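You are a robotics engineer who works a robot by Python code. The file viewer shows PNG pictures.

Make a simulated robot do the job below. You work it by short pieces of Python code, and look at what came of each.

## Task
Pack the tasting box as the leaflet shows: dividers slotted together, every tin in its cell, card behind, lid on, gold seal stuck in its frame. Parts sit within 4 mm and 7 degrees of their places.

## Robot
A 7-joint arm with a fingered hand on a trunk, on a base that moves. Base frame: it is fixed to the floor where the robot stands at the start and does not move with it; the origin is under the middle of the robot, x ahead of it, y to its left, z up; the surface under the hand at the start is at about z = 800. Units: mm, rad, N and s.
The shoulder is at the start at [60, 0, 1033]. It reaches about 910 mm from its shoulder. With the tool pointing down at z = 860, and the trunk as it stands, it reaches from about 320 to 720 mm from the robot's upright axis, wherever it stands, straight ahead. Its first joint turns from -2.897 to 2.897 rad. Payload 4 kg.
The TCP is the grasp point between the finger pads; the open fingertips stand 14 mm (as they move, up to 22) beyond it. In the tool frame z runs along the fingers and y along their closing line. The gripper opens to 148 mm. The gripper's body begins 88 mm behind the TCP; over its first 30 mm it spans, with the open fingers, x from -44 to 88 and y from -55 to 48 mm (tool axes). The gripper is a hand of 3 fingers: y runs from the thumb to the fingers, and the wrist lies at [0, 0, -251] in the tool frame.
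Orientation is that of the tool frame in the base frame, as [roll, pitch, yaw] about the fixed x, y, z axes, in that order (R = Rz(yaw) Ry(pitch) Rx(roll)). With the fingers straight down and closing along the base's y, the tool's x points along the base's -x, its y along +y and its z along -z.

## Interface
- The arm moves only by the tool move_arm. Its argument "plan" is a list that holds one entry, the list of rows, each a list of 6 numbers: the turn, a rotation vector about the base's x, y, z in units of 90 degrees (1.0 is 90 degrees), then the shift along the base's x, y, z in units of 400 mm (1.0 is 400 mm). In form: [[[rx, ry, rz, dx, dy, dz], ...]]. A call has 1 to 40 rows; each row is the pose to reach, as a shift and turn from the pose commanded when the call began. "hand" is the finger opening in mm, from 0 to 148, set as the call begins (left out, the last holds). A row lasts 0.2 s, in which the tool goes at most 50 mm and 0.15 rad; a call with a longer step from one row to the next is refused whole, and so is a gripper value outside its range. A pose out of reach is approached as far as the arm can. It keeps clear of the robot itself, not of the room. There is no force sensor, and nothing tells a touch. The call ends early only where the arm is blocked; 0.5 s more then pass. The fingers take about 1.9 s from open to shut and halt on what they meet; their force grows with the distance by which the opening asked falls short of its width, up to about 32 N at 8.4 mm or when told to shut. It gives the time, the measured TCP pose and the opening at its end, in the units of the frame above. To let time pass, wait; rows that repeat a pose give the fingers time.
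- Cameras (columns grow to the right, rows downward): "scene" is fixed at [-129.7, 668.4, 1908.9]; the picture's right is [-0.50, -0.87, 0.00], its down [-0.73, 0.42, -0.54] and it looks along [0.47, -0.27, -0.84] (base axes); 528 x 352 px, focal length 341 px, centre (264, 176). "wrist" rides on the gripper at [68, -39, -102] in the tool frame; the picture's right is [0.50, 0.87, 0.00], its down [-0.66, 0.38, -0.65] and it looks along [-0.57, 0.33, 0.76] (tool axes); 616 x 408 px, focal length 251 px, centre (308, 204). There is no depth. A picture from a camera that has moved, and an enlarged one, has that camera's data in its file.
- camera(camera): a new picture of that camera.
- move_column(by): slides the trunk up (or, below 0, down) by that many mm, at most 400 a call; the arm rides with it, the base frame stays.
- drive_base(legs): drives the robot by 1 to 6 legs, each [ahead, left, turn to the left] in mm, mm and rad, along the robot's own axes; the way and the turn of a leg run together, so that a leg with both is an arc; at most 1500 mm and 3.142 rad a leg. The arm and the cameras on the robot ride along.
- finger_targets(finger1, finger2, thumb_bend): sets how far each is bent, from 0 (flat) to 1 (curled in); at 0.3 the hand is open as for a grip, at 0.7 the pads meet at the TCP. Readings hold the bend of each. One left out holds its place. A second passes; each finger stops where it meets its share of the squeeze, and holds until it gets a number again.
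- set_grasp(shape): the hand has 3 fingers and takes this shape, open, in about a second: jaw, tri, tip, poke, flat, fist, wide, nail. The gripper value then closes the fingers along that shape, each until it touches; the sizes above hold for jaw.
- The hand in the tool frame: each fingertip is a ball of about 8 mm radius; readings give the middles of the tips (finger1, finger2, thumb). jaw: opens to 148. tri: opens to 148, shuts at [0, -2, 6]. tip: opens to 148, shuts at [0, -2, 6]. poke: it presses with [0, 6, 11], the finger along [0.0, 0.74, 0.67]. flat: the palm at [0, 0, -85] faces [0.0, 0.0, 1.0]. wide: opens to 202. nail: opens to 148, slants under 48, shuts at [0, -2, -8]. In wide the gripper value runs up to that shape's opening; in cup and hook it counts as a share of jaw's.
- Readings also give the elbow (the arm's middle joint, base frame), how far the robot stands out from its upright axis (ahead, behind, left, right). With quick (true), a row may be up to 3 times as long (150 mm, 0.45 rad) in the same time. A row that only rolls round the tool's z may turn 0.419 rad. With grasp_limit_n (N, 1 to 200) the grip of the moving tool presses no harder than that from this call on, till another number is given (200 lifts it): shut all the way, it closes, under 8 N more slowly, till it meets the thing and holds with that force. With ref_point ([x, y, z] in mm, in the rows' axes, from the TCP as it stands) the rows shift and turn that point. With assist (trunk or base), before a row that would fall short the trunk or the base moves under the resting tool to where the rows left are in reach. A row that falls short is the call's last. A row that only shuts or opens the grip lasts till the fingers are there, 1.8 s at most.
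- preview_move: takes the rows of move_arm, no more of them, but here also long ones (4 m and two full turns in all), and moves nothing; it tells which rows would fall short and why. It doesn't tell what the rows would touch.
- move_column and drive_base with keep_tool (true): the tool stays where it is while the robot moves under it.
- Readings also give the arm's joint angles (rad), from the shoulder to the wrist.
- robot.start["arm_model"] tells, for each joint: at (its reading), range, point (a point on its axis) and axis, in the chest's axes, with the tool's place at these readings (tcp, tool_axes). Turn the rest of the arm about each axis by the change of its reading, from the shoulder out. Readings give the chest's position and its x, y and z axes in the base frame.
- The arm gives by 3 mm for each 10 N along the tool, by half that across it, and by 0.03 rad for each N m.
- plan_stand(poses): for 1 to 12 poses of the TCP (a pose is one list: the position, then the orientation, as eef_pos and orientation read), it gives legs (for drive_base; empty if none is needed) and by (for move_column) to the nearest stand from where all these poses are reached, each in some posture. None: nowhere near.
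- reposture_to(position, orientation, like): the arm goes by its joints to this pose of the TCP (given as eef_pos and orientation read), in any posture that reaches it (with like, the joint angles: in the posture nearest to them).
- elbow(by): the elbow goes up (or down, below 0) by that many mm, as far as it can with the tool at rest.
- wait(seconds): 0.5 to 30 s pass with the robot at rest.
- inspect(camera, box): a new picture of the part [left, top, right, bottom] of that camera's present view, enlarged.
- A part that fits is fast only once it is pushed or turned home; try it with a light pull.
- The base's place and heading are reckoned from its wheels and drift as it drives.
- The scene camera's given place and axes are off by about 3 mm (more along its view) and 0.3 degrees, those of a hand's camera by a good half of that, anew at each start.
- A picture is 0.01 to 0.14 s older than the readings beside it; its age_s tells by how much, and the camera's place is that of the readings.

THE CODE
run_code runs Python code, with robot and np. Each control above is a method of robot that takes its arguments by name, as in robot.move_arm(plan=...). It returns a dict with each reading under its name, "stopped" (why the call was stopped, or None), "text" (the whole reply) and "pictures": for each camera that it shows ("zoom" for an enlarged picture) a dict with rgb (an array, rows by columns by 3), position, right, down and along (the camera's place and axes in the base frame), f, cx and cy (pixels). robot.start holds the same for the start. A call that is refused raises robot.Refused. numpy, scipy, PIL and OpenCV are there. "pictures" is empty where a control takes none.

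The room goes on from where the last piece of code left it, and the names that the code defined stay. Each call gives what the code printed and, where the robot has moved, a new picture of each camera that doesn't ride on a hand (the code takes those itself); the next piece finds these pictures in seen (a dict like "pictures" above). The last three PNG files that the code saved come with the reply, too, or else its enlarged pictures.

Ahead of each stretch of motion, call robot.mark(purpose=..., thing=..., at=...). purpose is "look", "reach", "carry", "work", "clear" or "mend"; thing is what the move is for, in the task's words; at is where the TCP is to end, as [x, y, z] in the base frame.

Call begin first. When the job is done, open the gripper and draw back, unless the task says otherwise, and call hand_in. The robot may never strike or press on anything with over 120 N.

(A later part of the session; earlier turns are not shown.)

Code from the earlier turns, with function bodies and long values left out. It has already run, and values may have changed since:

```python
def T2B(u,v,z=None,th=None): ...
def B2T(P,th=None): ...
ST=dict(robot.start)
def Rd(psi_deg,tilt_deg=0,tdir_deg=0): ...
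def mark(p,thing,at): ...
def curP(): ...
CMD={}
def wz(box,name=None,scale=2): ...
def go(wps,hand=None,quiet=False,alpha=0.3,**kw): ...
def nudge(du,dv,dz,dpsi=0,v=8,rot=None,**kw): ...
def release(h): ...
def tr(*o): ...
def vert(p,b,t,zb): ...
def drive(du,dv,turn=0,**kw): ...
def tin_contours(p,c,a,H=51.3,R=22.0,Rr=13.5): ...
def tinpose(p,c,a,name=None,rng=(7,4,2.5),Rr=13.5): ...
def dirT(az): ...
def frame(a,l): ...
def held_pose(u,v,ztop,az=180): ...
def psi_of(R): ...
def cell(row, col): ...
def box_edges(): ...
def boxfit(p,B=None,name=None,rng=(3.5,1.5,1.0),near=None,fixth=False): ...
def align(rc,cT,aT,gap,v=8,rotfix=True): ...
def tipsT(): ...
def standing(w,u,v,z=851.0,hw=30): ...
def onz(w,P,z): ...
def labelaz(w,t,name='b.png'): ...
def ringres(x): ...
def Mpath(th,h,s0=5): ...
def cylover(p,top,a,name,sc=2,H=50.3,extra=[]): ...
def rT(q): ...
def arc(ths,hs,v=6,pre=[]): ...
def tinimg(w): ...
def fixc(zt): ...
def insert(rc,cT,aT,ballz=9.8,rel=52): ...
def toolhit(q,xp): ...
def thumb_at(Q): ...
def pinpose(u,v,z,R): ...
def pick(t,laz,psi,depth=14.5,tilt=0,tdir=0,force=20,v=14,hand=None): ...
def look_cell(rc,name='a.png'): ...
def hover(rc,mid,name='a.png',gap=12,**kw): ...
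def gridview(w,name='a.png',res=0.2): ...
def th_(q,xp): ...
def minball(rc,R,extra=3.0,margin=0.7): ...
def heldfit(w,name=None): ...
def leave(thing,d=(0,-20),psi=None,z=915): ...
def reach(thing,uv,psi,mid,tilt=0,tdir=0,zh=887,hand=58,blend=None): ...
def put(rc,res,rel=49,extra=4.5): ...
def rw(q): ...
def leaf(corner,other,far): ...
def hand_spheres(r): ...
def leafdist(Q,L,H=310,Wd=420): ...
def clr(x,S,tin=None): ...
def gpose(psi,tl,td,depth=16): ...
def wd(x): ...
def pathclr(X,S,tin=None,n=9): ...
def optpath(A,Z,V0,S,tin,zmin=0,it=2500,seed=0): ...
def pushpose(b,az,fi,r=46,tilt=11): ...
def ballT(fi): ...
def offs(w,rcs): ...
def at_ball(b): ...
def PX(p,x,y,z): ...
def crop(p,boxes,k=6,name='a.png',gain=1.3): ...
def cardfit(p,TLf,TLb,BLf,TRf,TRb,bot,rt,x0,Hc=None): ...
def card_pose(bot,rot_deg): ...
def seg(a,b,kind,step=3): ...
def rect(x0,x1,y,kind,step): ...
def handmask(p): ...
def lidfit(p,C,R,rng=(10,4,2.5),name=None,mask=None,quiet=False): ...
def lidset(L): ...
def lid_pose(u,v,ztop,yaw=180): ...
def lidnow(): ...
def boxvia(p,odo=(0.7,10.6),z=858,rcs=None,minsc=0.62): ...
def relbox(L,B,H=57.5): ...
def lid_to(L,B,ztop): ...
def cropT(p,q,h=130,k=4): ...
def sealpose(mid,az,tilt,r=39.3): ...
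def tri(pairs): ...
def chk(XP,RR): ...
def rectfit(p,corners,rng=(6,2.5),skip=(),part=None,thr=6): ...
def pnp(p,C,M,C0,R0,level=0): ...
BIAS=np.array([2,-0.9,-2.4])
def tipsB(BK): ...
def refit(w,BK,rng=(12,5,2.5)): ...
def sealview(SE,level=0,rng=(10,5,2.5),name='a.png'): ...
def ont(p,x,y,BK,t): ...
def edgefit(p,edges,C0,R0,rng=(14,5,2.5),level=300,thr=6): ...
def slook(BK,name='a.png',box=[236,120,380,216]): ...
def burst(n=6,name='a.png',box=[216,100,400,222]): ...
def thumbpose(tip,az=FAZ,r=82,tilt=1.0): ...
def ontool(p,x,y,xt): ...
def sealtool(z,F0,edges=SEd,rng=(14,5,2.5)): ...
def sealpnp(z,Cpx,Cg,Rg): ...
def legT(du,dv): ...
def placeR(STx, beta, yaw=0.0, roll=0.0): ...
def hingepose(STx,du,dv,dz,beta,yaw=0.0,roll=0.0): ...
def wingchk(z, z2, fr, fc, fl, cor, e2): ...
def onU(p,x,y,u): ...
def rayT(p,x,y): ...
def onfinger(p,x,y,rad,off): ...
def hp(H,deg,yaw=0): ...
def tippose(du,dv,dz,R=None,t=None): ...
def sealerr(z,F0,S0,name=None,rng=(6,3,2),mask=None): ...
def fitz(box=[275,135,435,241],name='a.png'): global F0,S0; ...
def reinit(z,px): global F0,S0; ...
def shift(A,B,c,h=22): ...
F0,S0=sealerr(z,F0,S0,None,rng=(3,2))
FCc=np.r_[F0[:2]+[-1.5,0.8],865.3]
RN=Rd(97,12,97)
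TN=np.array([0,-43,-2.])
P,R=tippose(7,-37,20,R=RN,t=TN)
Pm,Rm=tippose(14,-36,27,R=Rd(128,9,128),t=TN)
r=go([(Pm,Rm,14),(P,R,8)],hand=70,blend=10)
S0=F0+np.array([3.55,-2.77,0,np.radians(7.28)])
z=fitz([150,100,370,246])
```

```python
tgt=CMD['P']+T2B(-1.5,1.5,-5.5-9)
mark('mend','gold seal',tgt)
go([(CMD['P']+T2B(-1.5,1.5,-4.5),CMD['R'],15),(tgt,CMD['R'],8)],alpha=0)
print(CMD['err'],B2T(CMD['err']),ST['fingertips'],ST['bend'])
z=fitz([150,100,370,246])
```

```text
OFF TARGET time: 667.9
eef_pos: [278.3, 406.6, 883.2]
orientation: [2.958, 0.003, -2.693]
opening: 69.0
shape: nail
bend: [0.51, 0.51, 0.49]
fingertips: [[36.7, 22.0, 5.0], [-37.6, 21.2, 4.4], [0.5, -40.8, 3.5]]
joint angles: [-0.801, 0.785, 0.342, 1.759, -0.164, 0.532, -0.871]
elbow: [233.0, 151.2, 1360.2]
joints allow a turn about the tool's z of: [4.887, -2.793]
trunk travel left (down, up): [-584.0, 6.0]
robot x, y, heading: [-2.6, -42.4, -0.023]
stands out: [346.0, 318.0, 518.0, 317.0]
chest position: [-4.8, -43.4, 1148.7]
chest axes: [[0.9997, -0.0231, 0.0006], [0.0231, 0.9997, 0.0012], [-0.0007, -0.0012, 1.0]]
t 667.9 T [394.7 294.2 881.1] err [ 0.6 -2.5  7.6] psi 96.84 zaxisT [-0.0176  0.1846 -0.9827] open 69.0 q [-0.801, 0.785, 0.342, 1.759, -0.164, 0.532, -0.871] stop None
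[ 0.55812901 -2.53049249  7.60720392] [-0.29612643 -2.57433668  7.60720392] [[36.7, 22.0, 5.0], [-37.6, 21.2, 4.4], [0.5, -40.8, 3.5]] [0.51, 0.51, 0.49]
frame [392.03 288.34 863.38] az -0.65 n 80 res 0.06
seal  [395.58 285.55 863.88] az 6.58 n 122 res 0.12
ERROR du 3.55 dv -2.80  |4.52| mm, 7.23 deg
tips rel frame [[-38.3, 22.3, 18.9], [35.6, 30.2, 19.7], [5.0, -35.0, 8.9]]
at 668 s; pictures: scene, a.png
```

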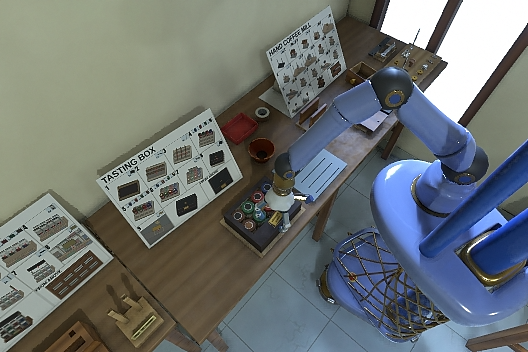

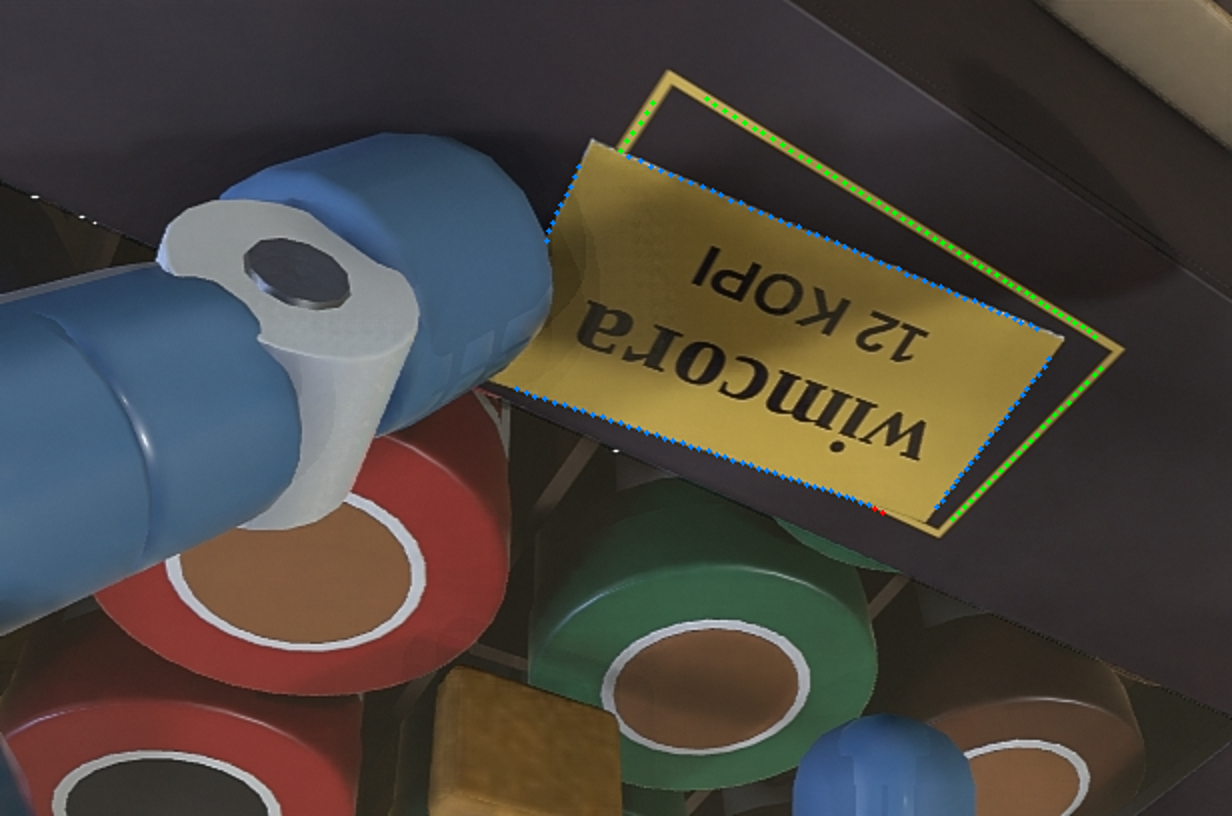

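```python
mark('mend','gold seal',CMD['P']+T2B(-0.6,5,0))
r=nudge(-0.6,5,0,v=6,alpha=0,quiet=True)
print(B2T(CMD['err']).round(1),ST['fingertips'],ST['bend'])
z=fitz([150,100,370,246])
```

```text
OFF TARGET time: 668.5
eef_pos: [277.0, 411.0, 885.4]
orientation: [2.968, 0.004, -2.691]
opening: 70.4
shape: nail
bend: [0.51, 0.51, 0.5]
fingertips: [[36.7, 22.0, 5.0], [-37.6, 21.2, 4.4], [0.1, -46.0, 4.9]]
joint angles: [-0.822, 0.785, 0.332, 1.745, -0.169, 0.548, -0.855]
elbow: [229.0, 151.6, 1359.9]
joints allow a turn about the tool's z of: [4.887, -2.793]
trunk travel left (down, up): [-584.0, 6.0]
robot x, y, heading: [-2.6, -42.3, -0.023]
stands out: [342.0, 318.0, 521.0, 317.0]
chest position: [-4.7, -43.4, 1148.5]
chest axes: [[0.9997, -0.023, 0.0006], [0.023, 0.9997, 0.0013], [-0.0006, -0.0013, 1.0]]
[-0.3 -1.9  9.1] [[36.7, 22.0, 5.0], [-37.6, 21.2, 4.4], [0.1, -46.0, 4.9]] [0.51, 0.51, 0.5]
frame [391.86 289.81 862.47] az -0.56 n 80 res 0.03
seal  [395.42 287.04 862.97] az 6.74 n 120 res 0.12
ERROR du 3.56 dv -2.76  |4.51| mm, 7.30 deg
tips rel frame [[-38.9, 26.2, 20.6], [34.9, 34.3, 21.4], [5.5, -35.9, 9.1]]
at 669 s; pictures: scene, a.png
```

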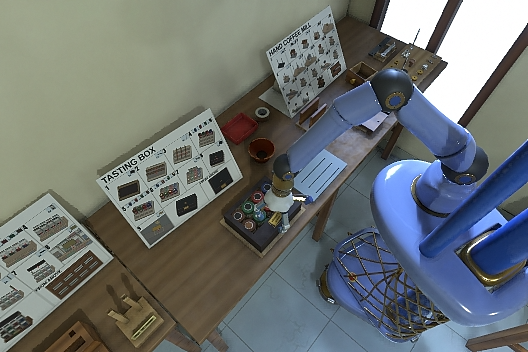

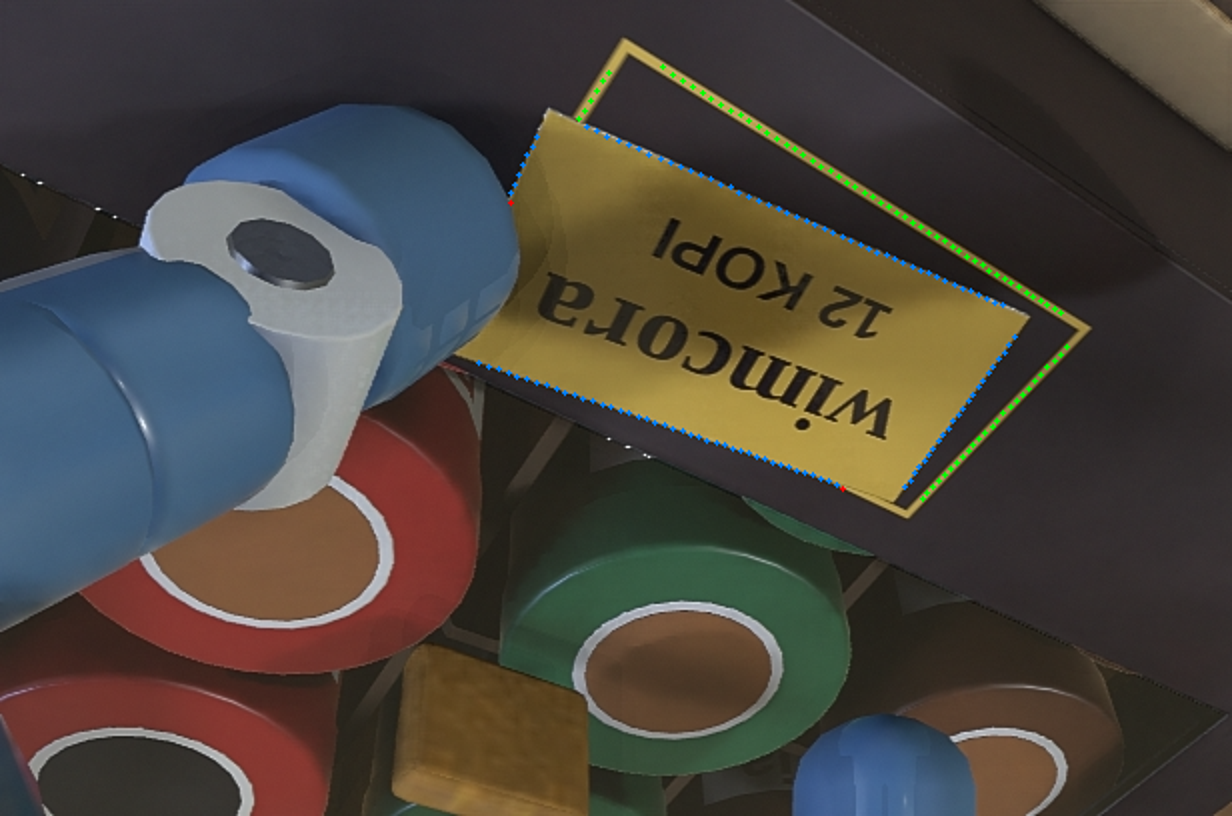

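```python
mark('mend','gold seal',CMD['P']+T2B(2,-18,14))
go([(CMD['P']+T2B(0.6,-5,10),CMD['R'],20),(CMD['P']+T2B(1.0,-8,15),CMD['R'],20)],alpha=0,quiet=True)
go([(CMD['P']+T2B(1.2,-10,0),CMD['R'],15)],hand=48,alpha=0,quiet=True)
print(B2T(CMD['err']).round(1),ST['fingertips'],ST['bend'],ST['opening'])
z=fitz([200,110,420,256])
```

```text
[ 1.   0.6 -0.8] [[26.3, 14.8, -6.1], [-26.4, 15.0, -6.0], [0.2, -33.3, -3.7]] [0.62, 0.61, 0.48] 54.4
frame [392.39 287.73 865.63] az -0.51 n 73 res 0.01
seal  [395.94 285.01 866.13] az 6.66 n 130 res 0.17
ERROR du 3.55 dv -2.72  |4.47| mm, 7.17 deg
tips rel frame [[-25.5, 4.0, 35.7], [26.7, 10.8, 35.8], [6.2, -38.9, 23.5]]
at 670 s; pictures: scene, a.png
```

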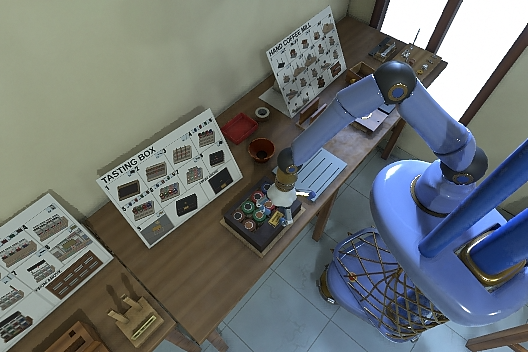

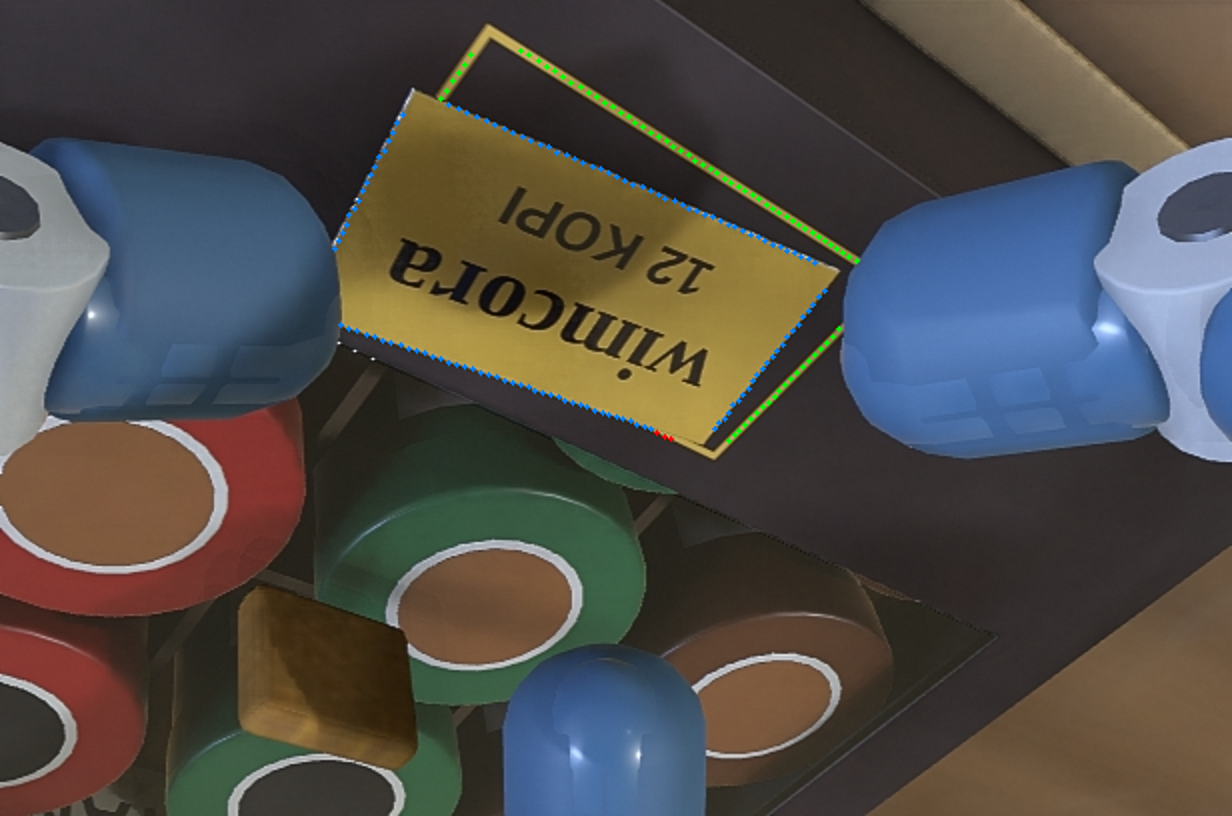

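```python
mark('mend','gold seal',CMD['P']+T2B(-1,-1,-13))
r=nudge(-1,-1,-13,v=20,alpha=0,quiet=True)
print(B2T(CMD['err']).round(1),ST['fingertips'],ST['bend'],ST['opening'])
z=fitz([200,110,420,256])
```

```text
[-0.2 -0.1 -0.5] [[27.3, 16.2, -9.3], [-28.3, 16.3, -8.1], [0.4, -32.0, -8.0]] [0.61, 0.61, 0.49] 48.8
frame [392.69 287.43 865.98] az -0.72 n 68 res 0.01
seal  [396.2  284.66 866.48] az 6.51 n 127 res 0.18
ERROR du 3.52 dv -2.77  |4.48| mm, 7.24 deg
tips rel frame [[-28.6, 3.2, 26.0], [26.6, 10.4, 25.0], [3.9, -40.0, 14.8]]
at 671 s; pictures: scene, a.png
```

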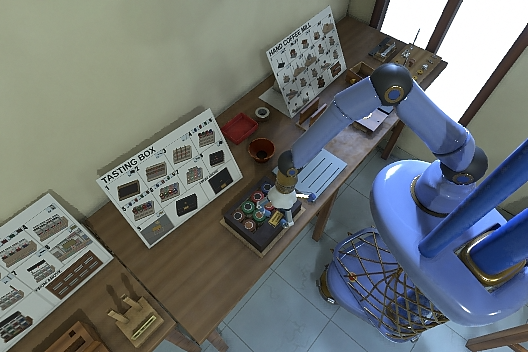

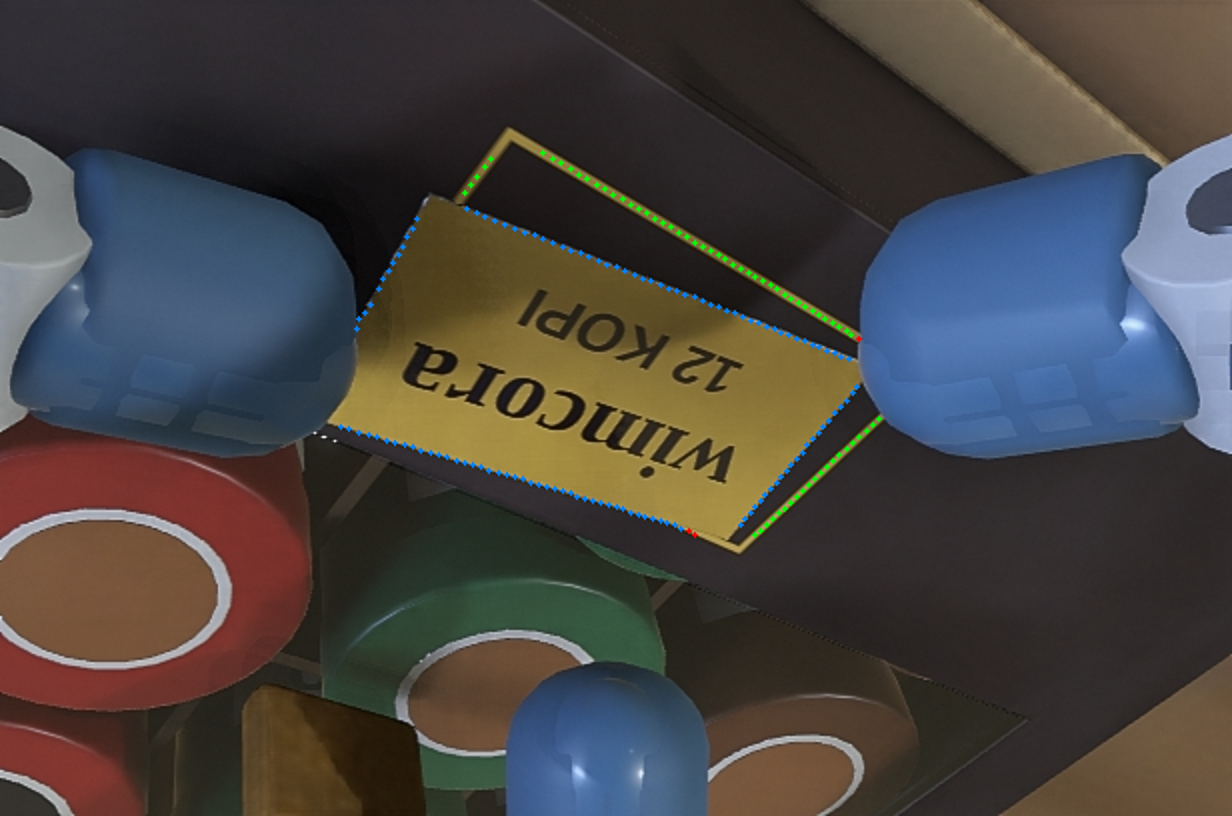

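```python
tt=np.array([0.4,-32.,-8.]); R8=Rd(97,8,97)
P1,_=tippose(5.2,-39.5,10.0,R=R8,t=tt); P2,_=tippose(5.2,-39.5,3.0,R=R8,t=tt)
print(B2T(P1)-B2T(CMD['P']))
mark('mend','gold seal',P2)
go([(P1,R8,15),(P2,R8,8)],alpha=0,quiet=True)
print(B2T(CMD['err']).round(1),ST['fingertips'],ST['bend'],ST['opening'])
z=fitz([200,110,420,256])
```

```text
[ 0.81976841  0.55120559 -8.18916637]
[ 0.7 -0.4  2.6] [[27.3, 16.2, -9.3], [-28.3, 16.3, -8.1], [-0.3, -30.8, -9.3]] [0.61, 0.61, 0.49] 48.4
frame [392.73 288.71 864.6 ] az -0.59 n 64 res 0.01
seal  [396.27 285.93 865.1 ] az 6.74 n 134 res 0.15
ERROR du 3.54 dv -2.78  |4.50| mm, 7.32 deg
tips rel frame [[-27.2, 3.6, 13.4], [28.0, 10.6, 12.3], [5.9, -39.3, 7.1]]
at 672 s; pictures: scene, a.png
```

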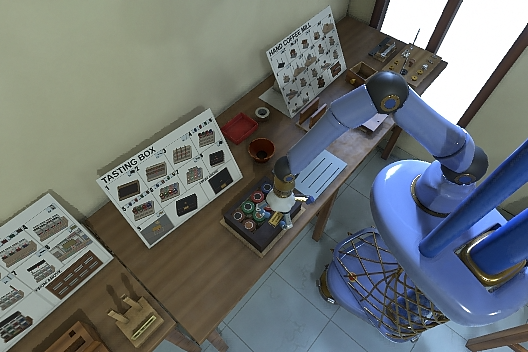

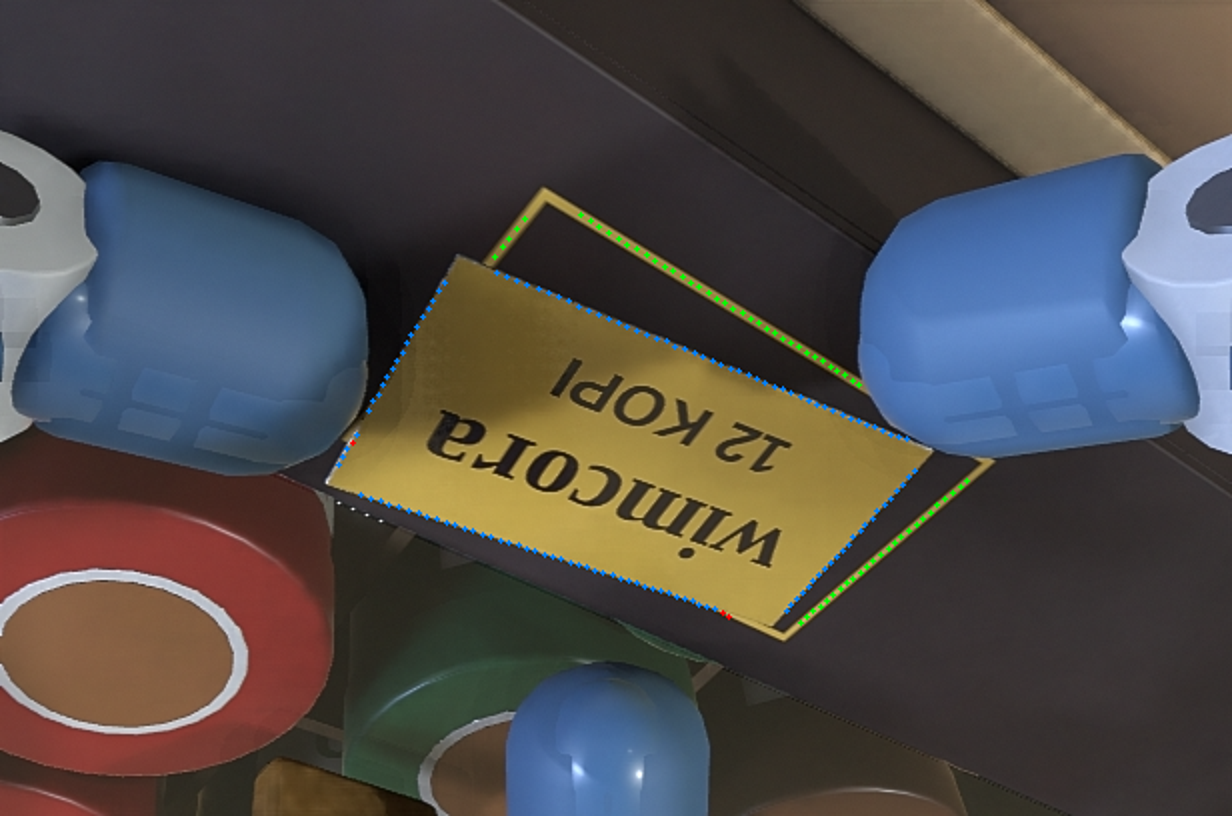

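```python
mark('mend','gold seal',CMD['P']+T2B(-0.6,5,-3))
go([(CMD['P']+T2B(-0.1,0.8,-3),CMD['R'],8),(CMD['P']+T2B(-0.6,5,-3),CMD['R'],6)],alpha=0,quiet=True)
print(B2T(CMD['err']).round(1),ST['fingertips'],ST['bend'],ST['opening'])
z=fitz([200,110,420,256])
```

```text
OFF TARGET time: 673.1
eef_pos: [284.0, 398.4, 866.2]
orientation: [3.02, -0.002, -2.69]
opening: 48.3
shape: nail
bend: [0.61, 0.61, 0.48]
fingertips: [[27.3, 16.2, -9.3], [-28.3, 16.3, -8.1], [0.2, -32.8, -8.4]]
joint angles: [-0.853, 0.813, 0.286, 1.744, -0.202, 0.546, -0.829]
elbow: [228.1, 161.7, 1353.8]
joints allow a turn about the tool's z of: [4.887, -2.793]
trunk travel left (down, up): [-584.0, 6.0]
robot x, y, heading: [-2.6, -42.3, -0.023]
stands out: [341.0, 318.0, 514.0, 317.0]
chest position: [-4.3, -42.9, 1147.9]
chest axes: [[0.9997, -0.0232, 0.0003], [0.0232, 0.9997, 0.001], [-0.0003, -0.001, 1.0]]
[-0.1 -3.   6. ] [[27.3, 16.2, -9.3], [-28.3, 16.3, -8.1], [0.2, -32.8, -8.4]] [0.61, 0.61, 0.48] 48.3
frame [392.39 289.47 863.57] az -0.61 n 67 res 0.08
seal  [395.92 286.69 864.07] az 6.69 n 134 res 0.20
ERROR du 3.53 dv -2.78  |4.49| mm, 7.30 deg
tips rel frame [[-27.4, 6.1, 13.6], [27.7, 13.1, 12.6], [5.4, -38.7, 6.8]]
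at 673 s; pictures: scene, a.png
```

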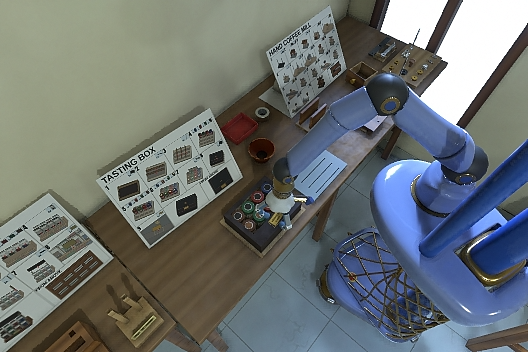

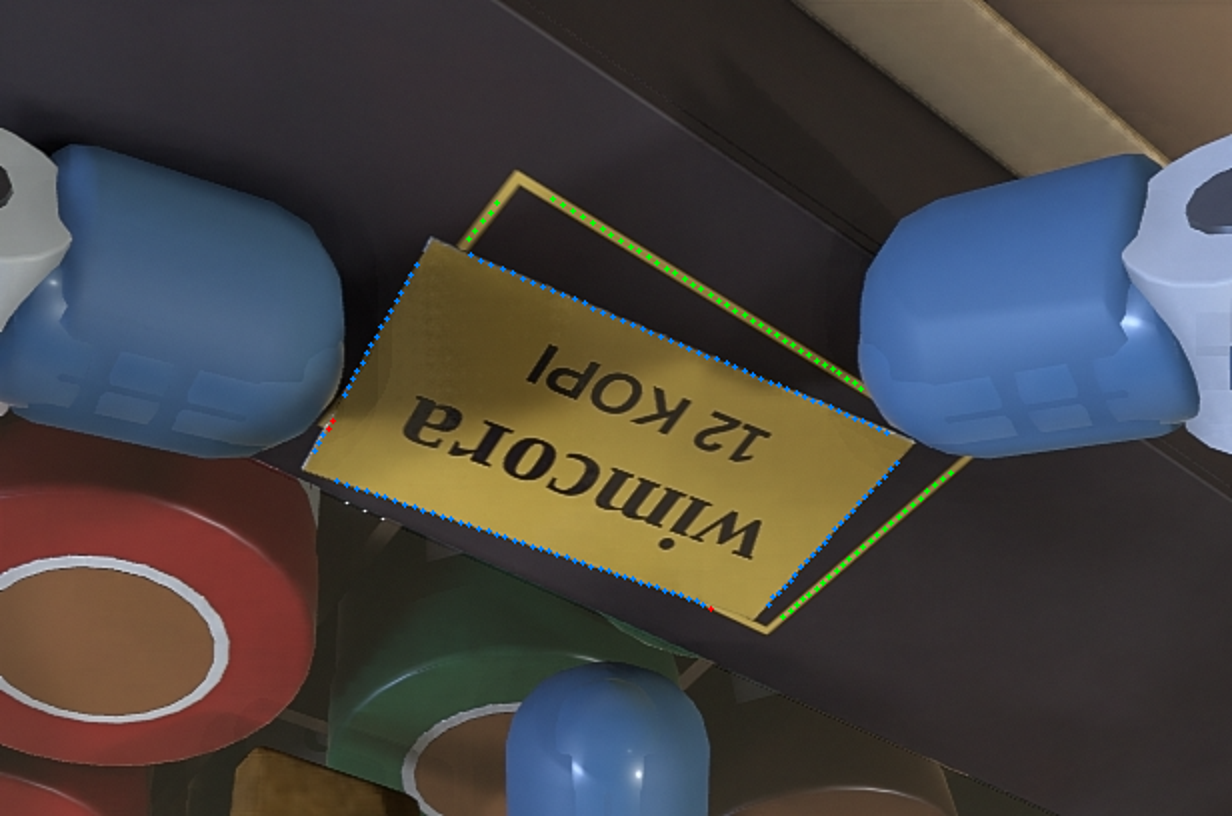

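```python
mark('mend','gold seal',CMD['P']+T2B(1.2,-10,16))
go([(CMD['P']+T2B(0.6,-4.5,7),CMD['R'],20),(CMD['P']+T2B(0.6,-4.5,18),CMD['R'],25)],alpha=0,quiet=True)
go([(CMD['P']+T2B(-0.4,3.5,0),CMD['R'],5)],hand=58,alpha=0,quiet=True)
print(B2T(CMD['err']).round(1),ST['fingertips'],ST['bend'],ST['opening'])
z=fitz([200,110,420,256])
```

```text
[ 1.3 -1.  -0.2] [[31.7, 18.9, -3.1], [-31.8, 18.1, -2.1], [-0.5, -36.5, -2.9]] [0.56, 0.56, 0.44] 54.5
frame [392.59 288.14 865.22] az -0.61 n 80 res 0.02
seal  [396.13 285.37 865.72] az 6.67 n 134 res 0.16
ERROR du 3.53 dv -2.78  |4.49| mm, 7.27 deg
tips rel frame [[-31.7, 10.8, 20.2], [31.4, 17.9, 19.0], [6.9, -39.7, 12.3]]
at 675 s; pictures: scene, a.png
```

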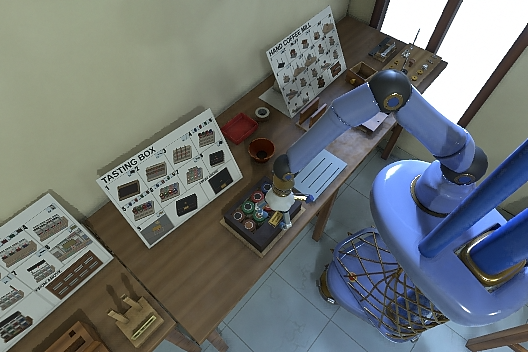

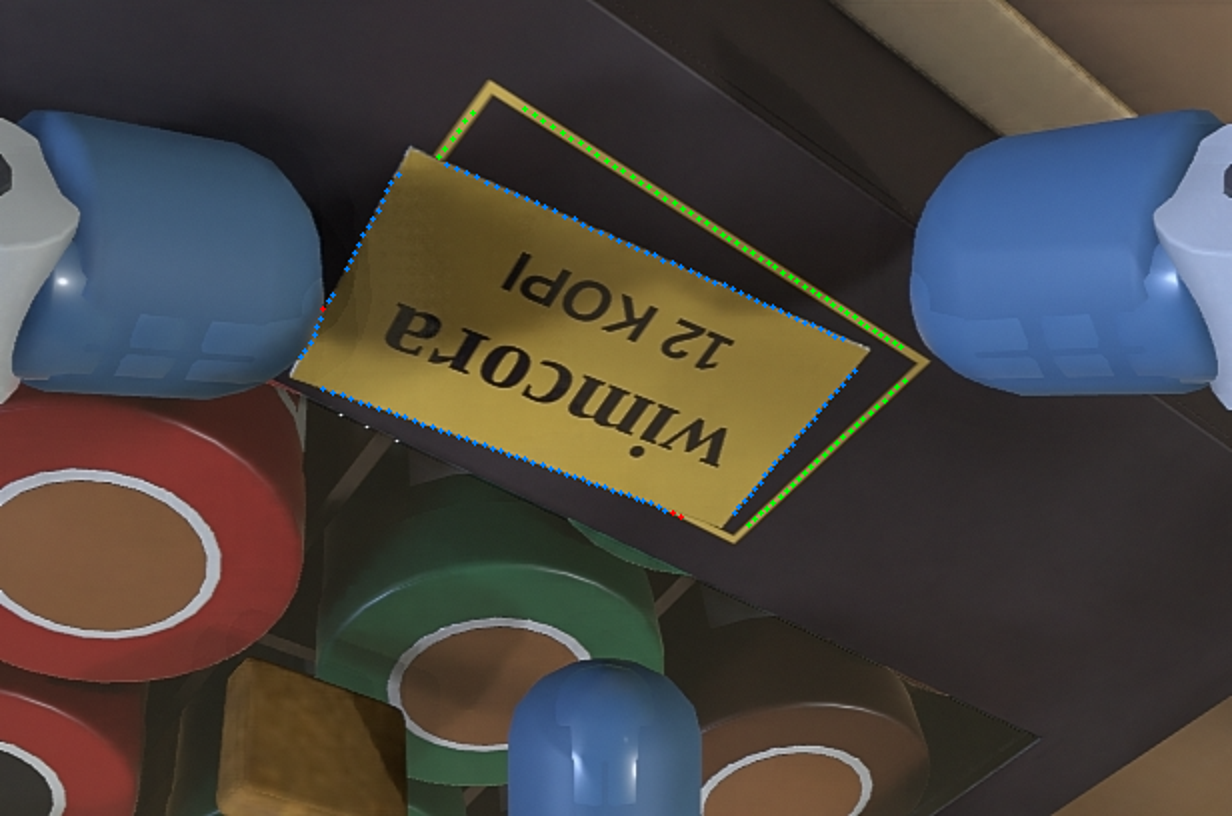

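```python
mark('mend','gold seal',CMD['P']+T2B(-1,2,-5))
r=nudge(-1,0,-5,v=8,alpha=0,quiet=True)
print(B2T(CMD['err']).round(1),ST['fingertips'],ST['bend'],ST['opening'])
z=fitz([200,110,420,256])
r=nudge(-0.4,3,0,v=5,alpha=0,quiet=True)
print(B2T(CMD['err']).round(1),ST['fingertips'],ST['bend'],ST['opening'])
z=fitz([200,110,420,256],'b.png')
```

```text
[ 1.9 -1.3  1.2] [[31.7, 18.9, -3.1], [-31.8, 18.1, -2.1], [0.7, -35.3, -2.6]] [0.56, 0.56, 0.46] 57.2
frame [392.35 288.38 865.08] az -0.64 n 80 res 0.02
seal  [395.89 285.6  865.58] az 6.58 n 132 res 0.18
ERROR du 3.53 dv -2.78  |4.50| mm, 7.22 deg
tips rel frame [[-32.1, 10.5, 16.2], [31.0, 17.6, 15.3], [5.3, -38.9, 8.2]]
[ 1.5 -1.3  3.1] [[31.7, 18.9, -3.1], [-31.8, 18.1, -2.1], [-0.5, -36.3, -1.8]] [0.56, 0.56, 0.45] 57.2
frame [392.1  288.84 865.34] az -0.62 n 80 res 0.05
seal  [395.63 286.06 865.84] az 6.64 n 130 res 0.11
ERROR du 3.54 dv -2.77  |4.49| mm, 7.27 deg
tips rel frame [[-32.4, 13.0, 17.2], [30.7, 20.1, 16.3], [6.2, -37.2, 8.6]]
at 676 s; pictures: scene, a.png, b.png
```

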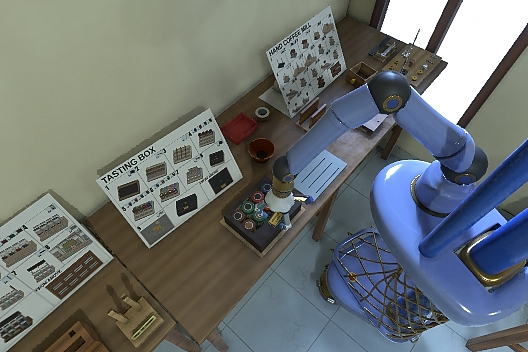

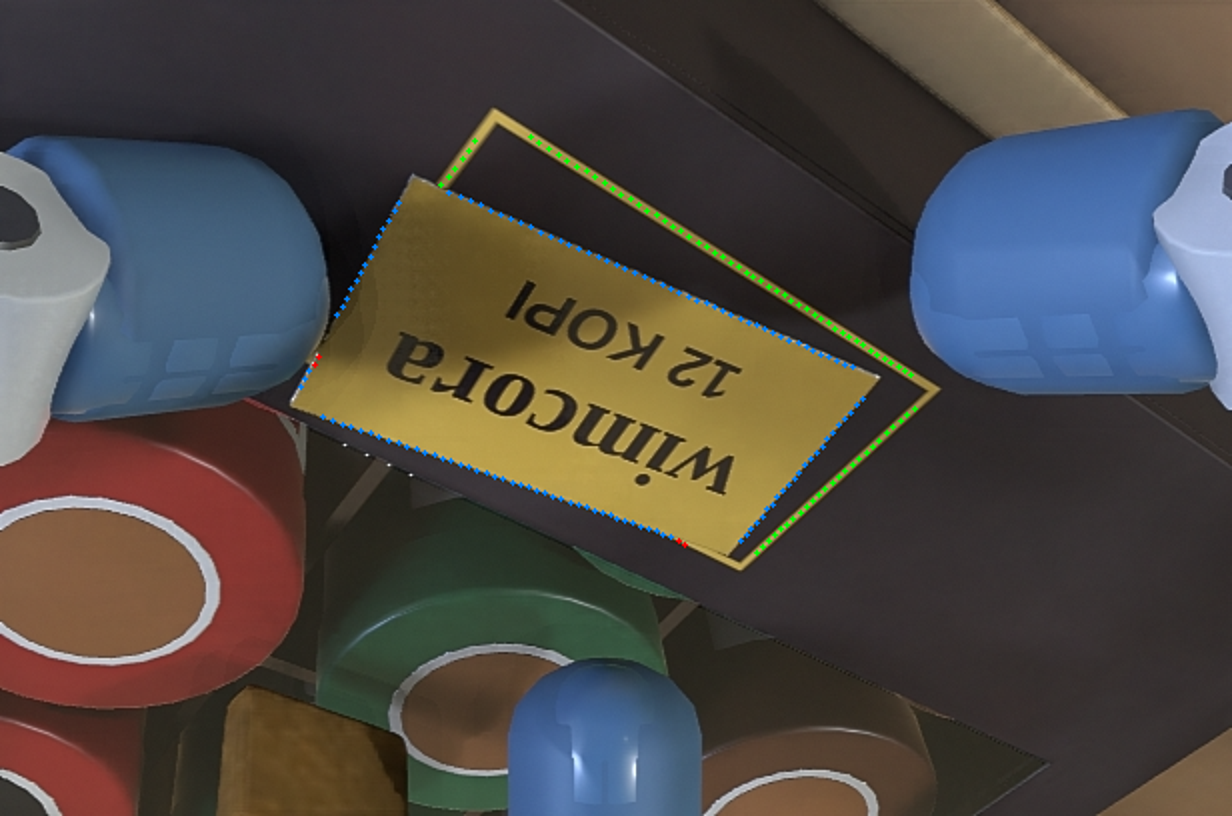

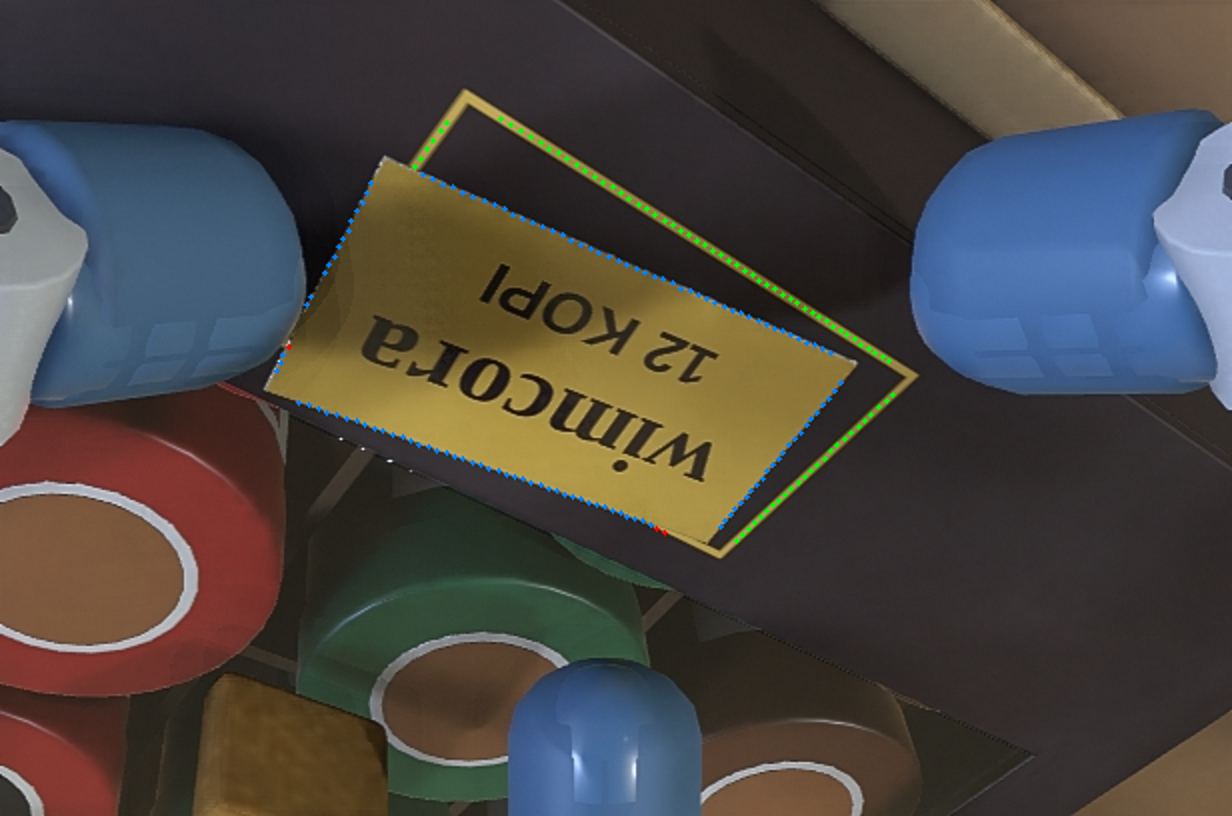

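```python
def st(name='a.png'):
    global z
    print('err',B2T(CMD['err']).round(1),'thumb',ST['fingertips'][2])
    z=fitz([200,110,420,256],name)
mark('mend','gold seal',CMD['P']+T2B(-0.7,6,3))
nudge(-0.4,3,2.0,v=5,alpha=0,quiet=True); st('a.png')
nudge(-0.3,3,0.8,v=5,alpha=0,quiet=True); st('b.png')
```

```text
err [ 0.9 -1.   1.5] thumb [-0.1, -38.5, -1.5]
frame [392.03 288.85 864.75] az -0.60 n 80 res 0.00
seal  [395.57 286.06 865.25] az 6.71 n 127 res 0.12
ERROR du 3.54 dv -2.78  |4.50| mm, 7.30 deg
tips rel frame [[-33.3, 16.0, 18.7], [29.8, 23.2, 17.8], [5.3, -36.3, 9.5]]
err [ 0.6  0.4 -0.1] thumb [1.0, -36.8, -2.2]
frame [392.35 288.42 865.44] az -0.57 n 80 res 0.09
seal  [395.89 285.66 865.94] az 6.68 n 114 res 0.17
ERROR du 3.54 dv -2.76  |4.49| mm, 7.25 deg
tips rel frame [[-34.4, 20.2, 17.8], [28.7, 27.4, 16.7], [2.9, -30.6, 9.2]]
at 677 s; pictures: scene, a.png, b.png
```

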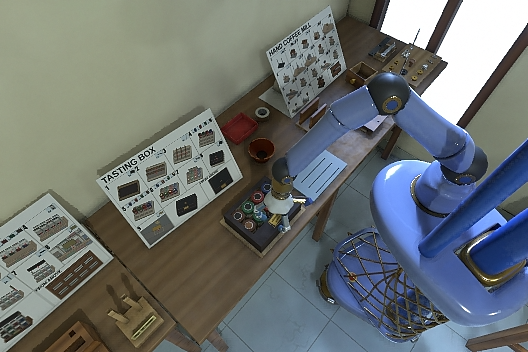

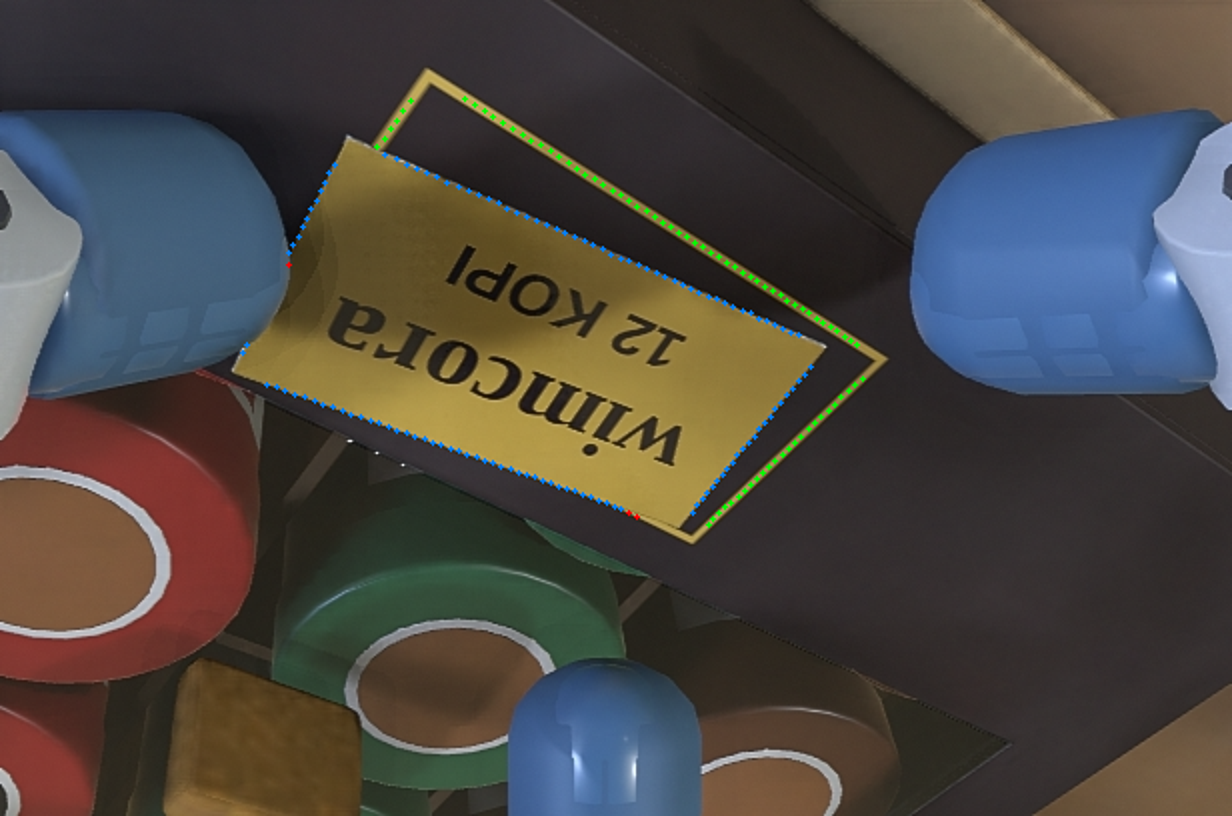

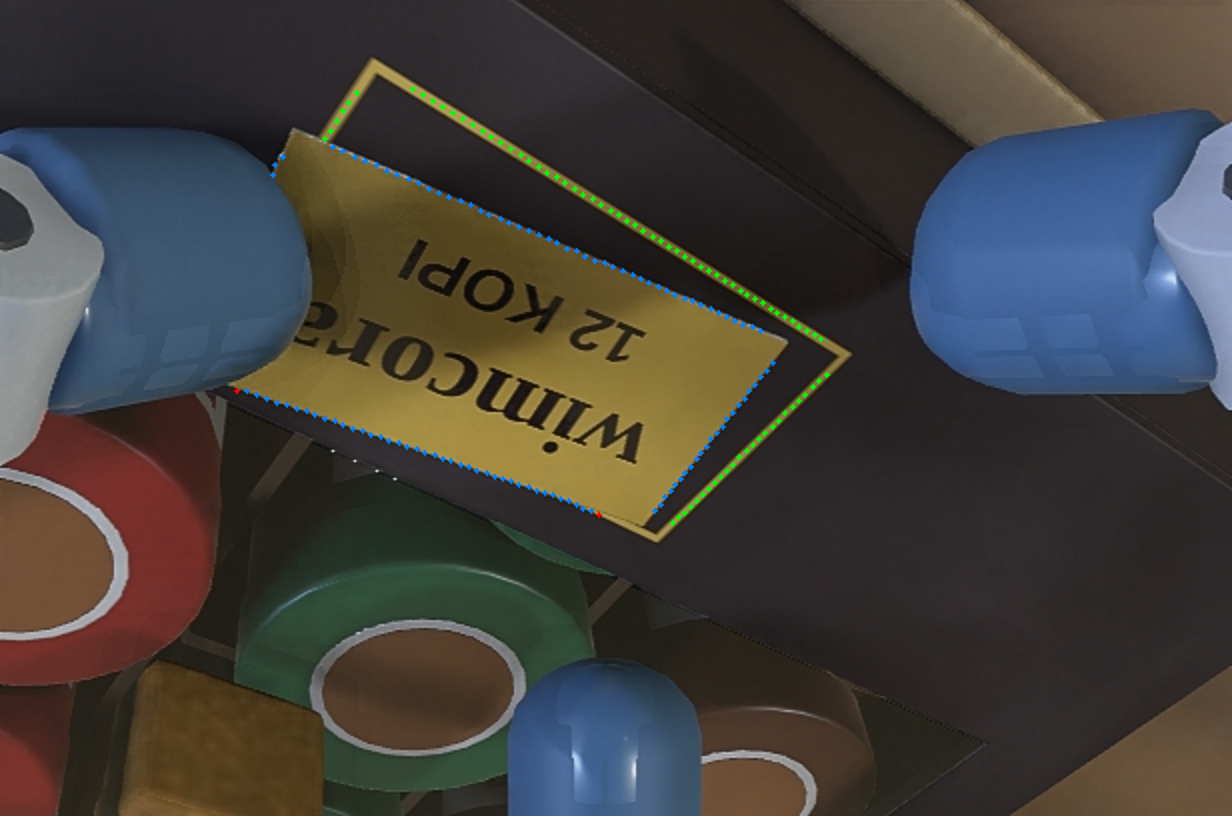

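```python
mark('mend','gold seal',CMD['P']+T2B(0,3,-2))
nudge(0.3,0,-2.0,v=5,alpha=0,quiet=True); st('a.png')
nudge(-0.3,3,0,v=5,alpha=0,quiet=True); st('b.png')
```

```text
err [-0.3 -0.4  1.1] thumb [-0.7, -36.0, -2.8]
frame [392.04 288.34 864.87] az -0.66 n 80 res 0.01
seal  [395.59 285.58 865.37] az 6.63 n 113 res 0.10
ERROR du 3.55 dv -2.77  |4.50| mm, 7.29 deg
tips rel frame [[-34.1, 19.7, 17.2], [29.0, 26.7, 16.1], [4.6, -30.4, 9.4]]
err [-0.1 -2.2  2. ] thumb [0.2, -37.9, -2.1]
frame [392.39 288.21 865.26] az -0.57 n 80 res 0.01
seal  [395.93 285.46 865.76] az 6.72 n 114 res 0.13
ERROR du 3.54 dv -2.75  |4.48| mm, 7.29 deg
tips rel frame [[-34.2, 21.7, 17.4], [28.9, 28.8, 16.3], [3.8, -30.2, 8.8]]
at 678 s; pictures: scene, a.png, b.png
```

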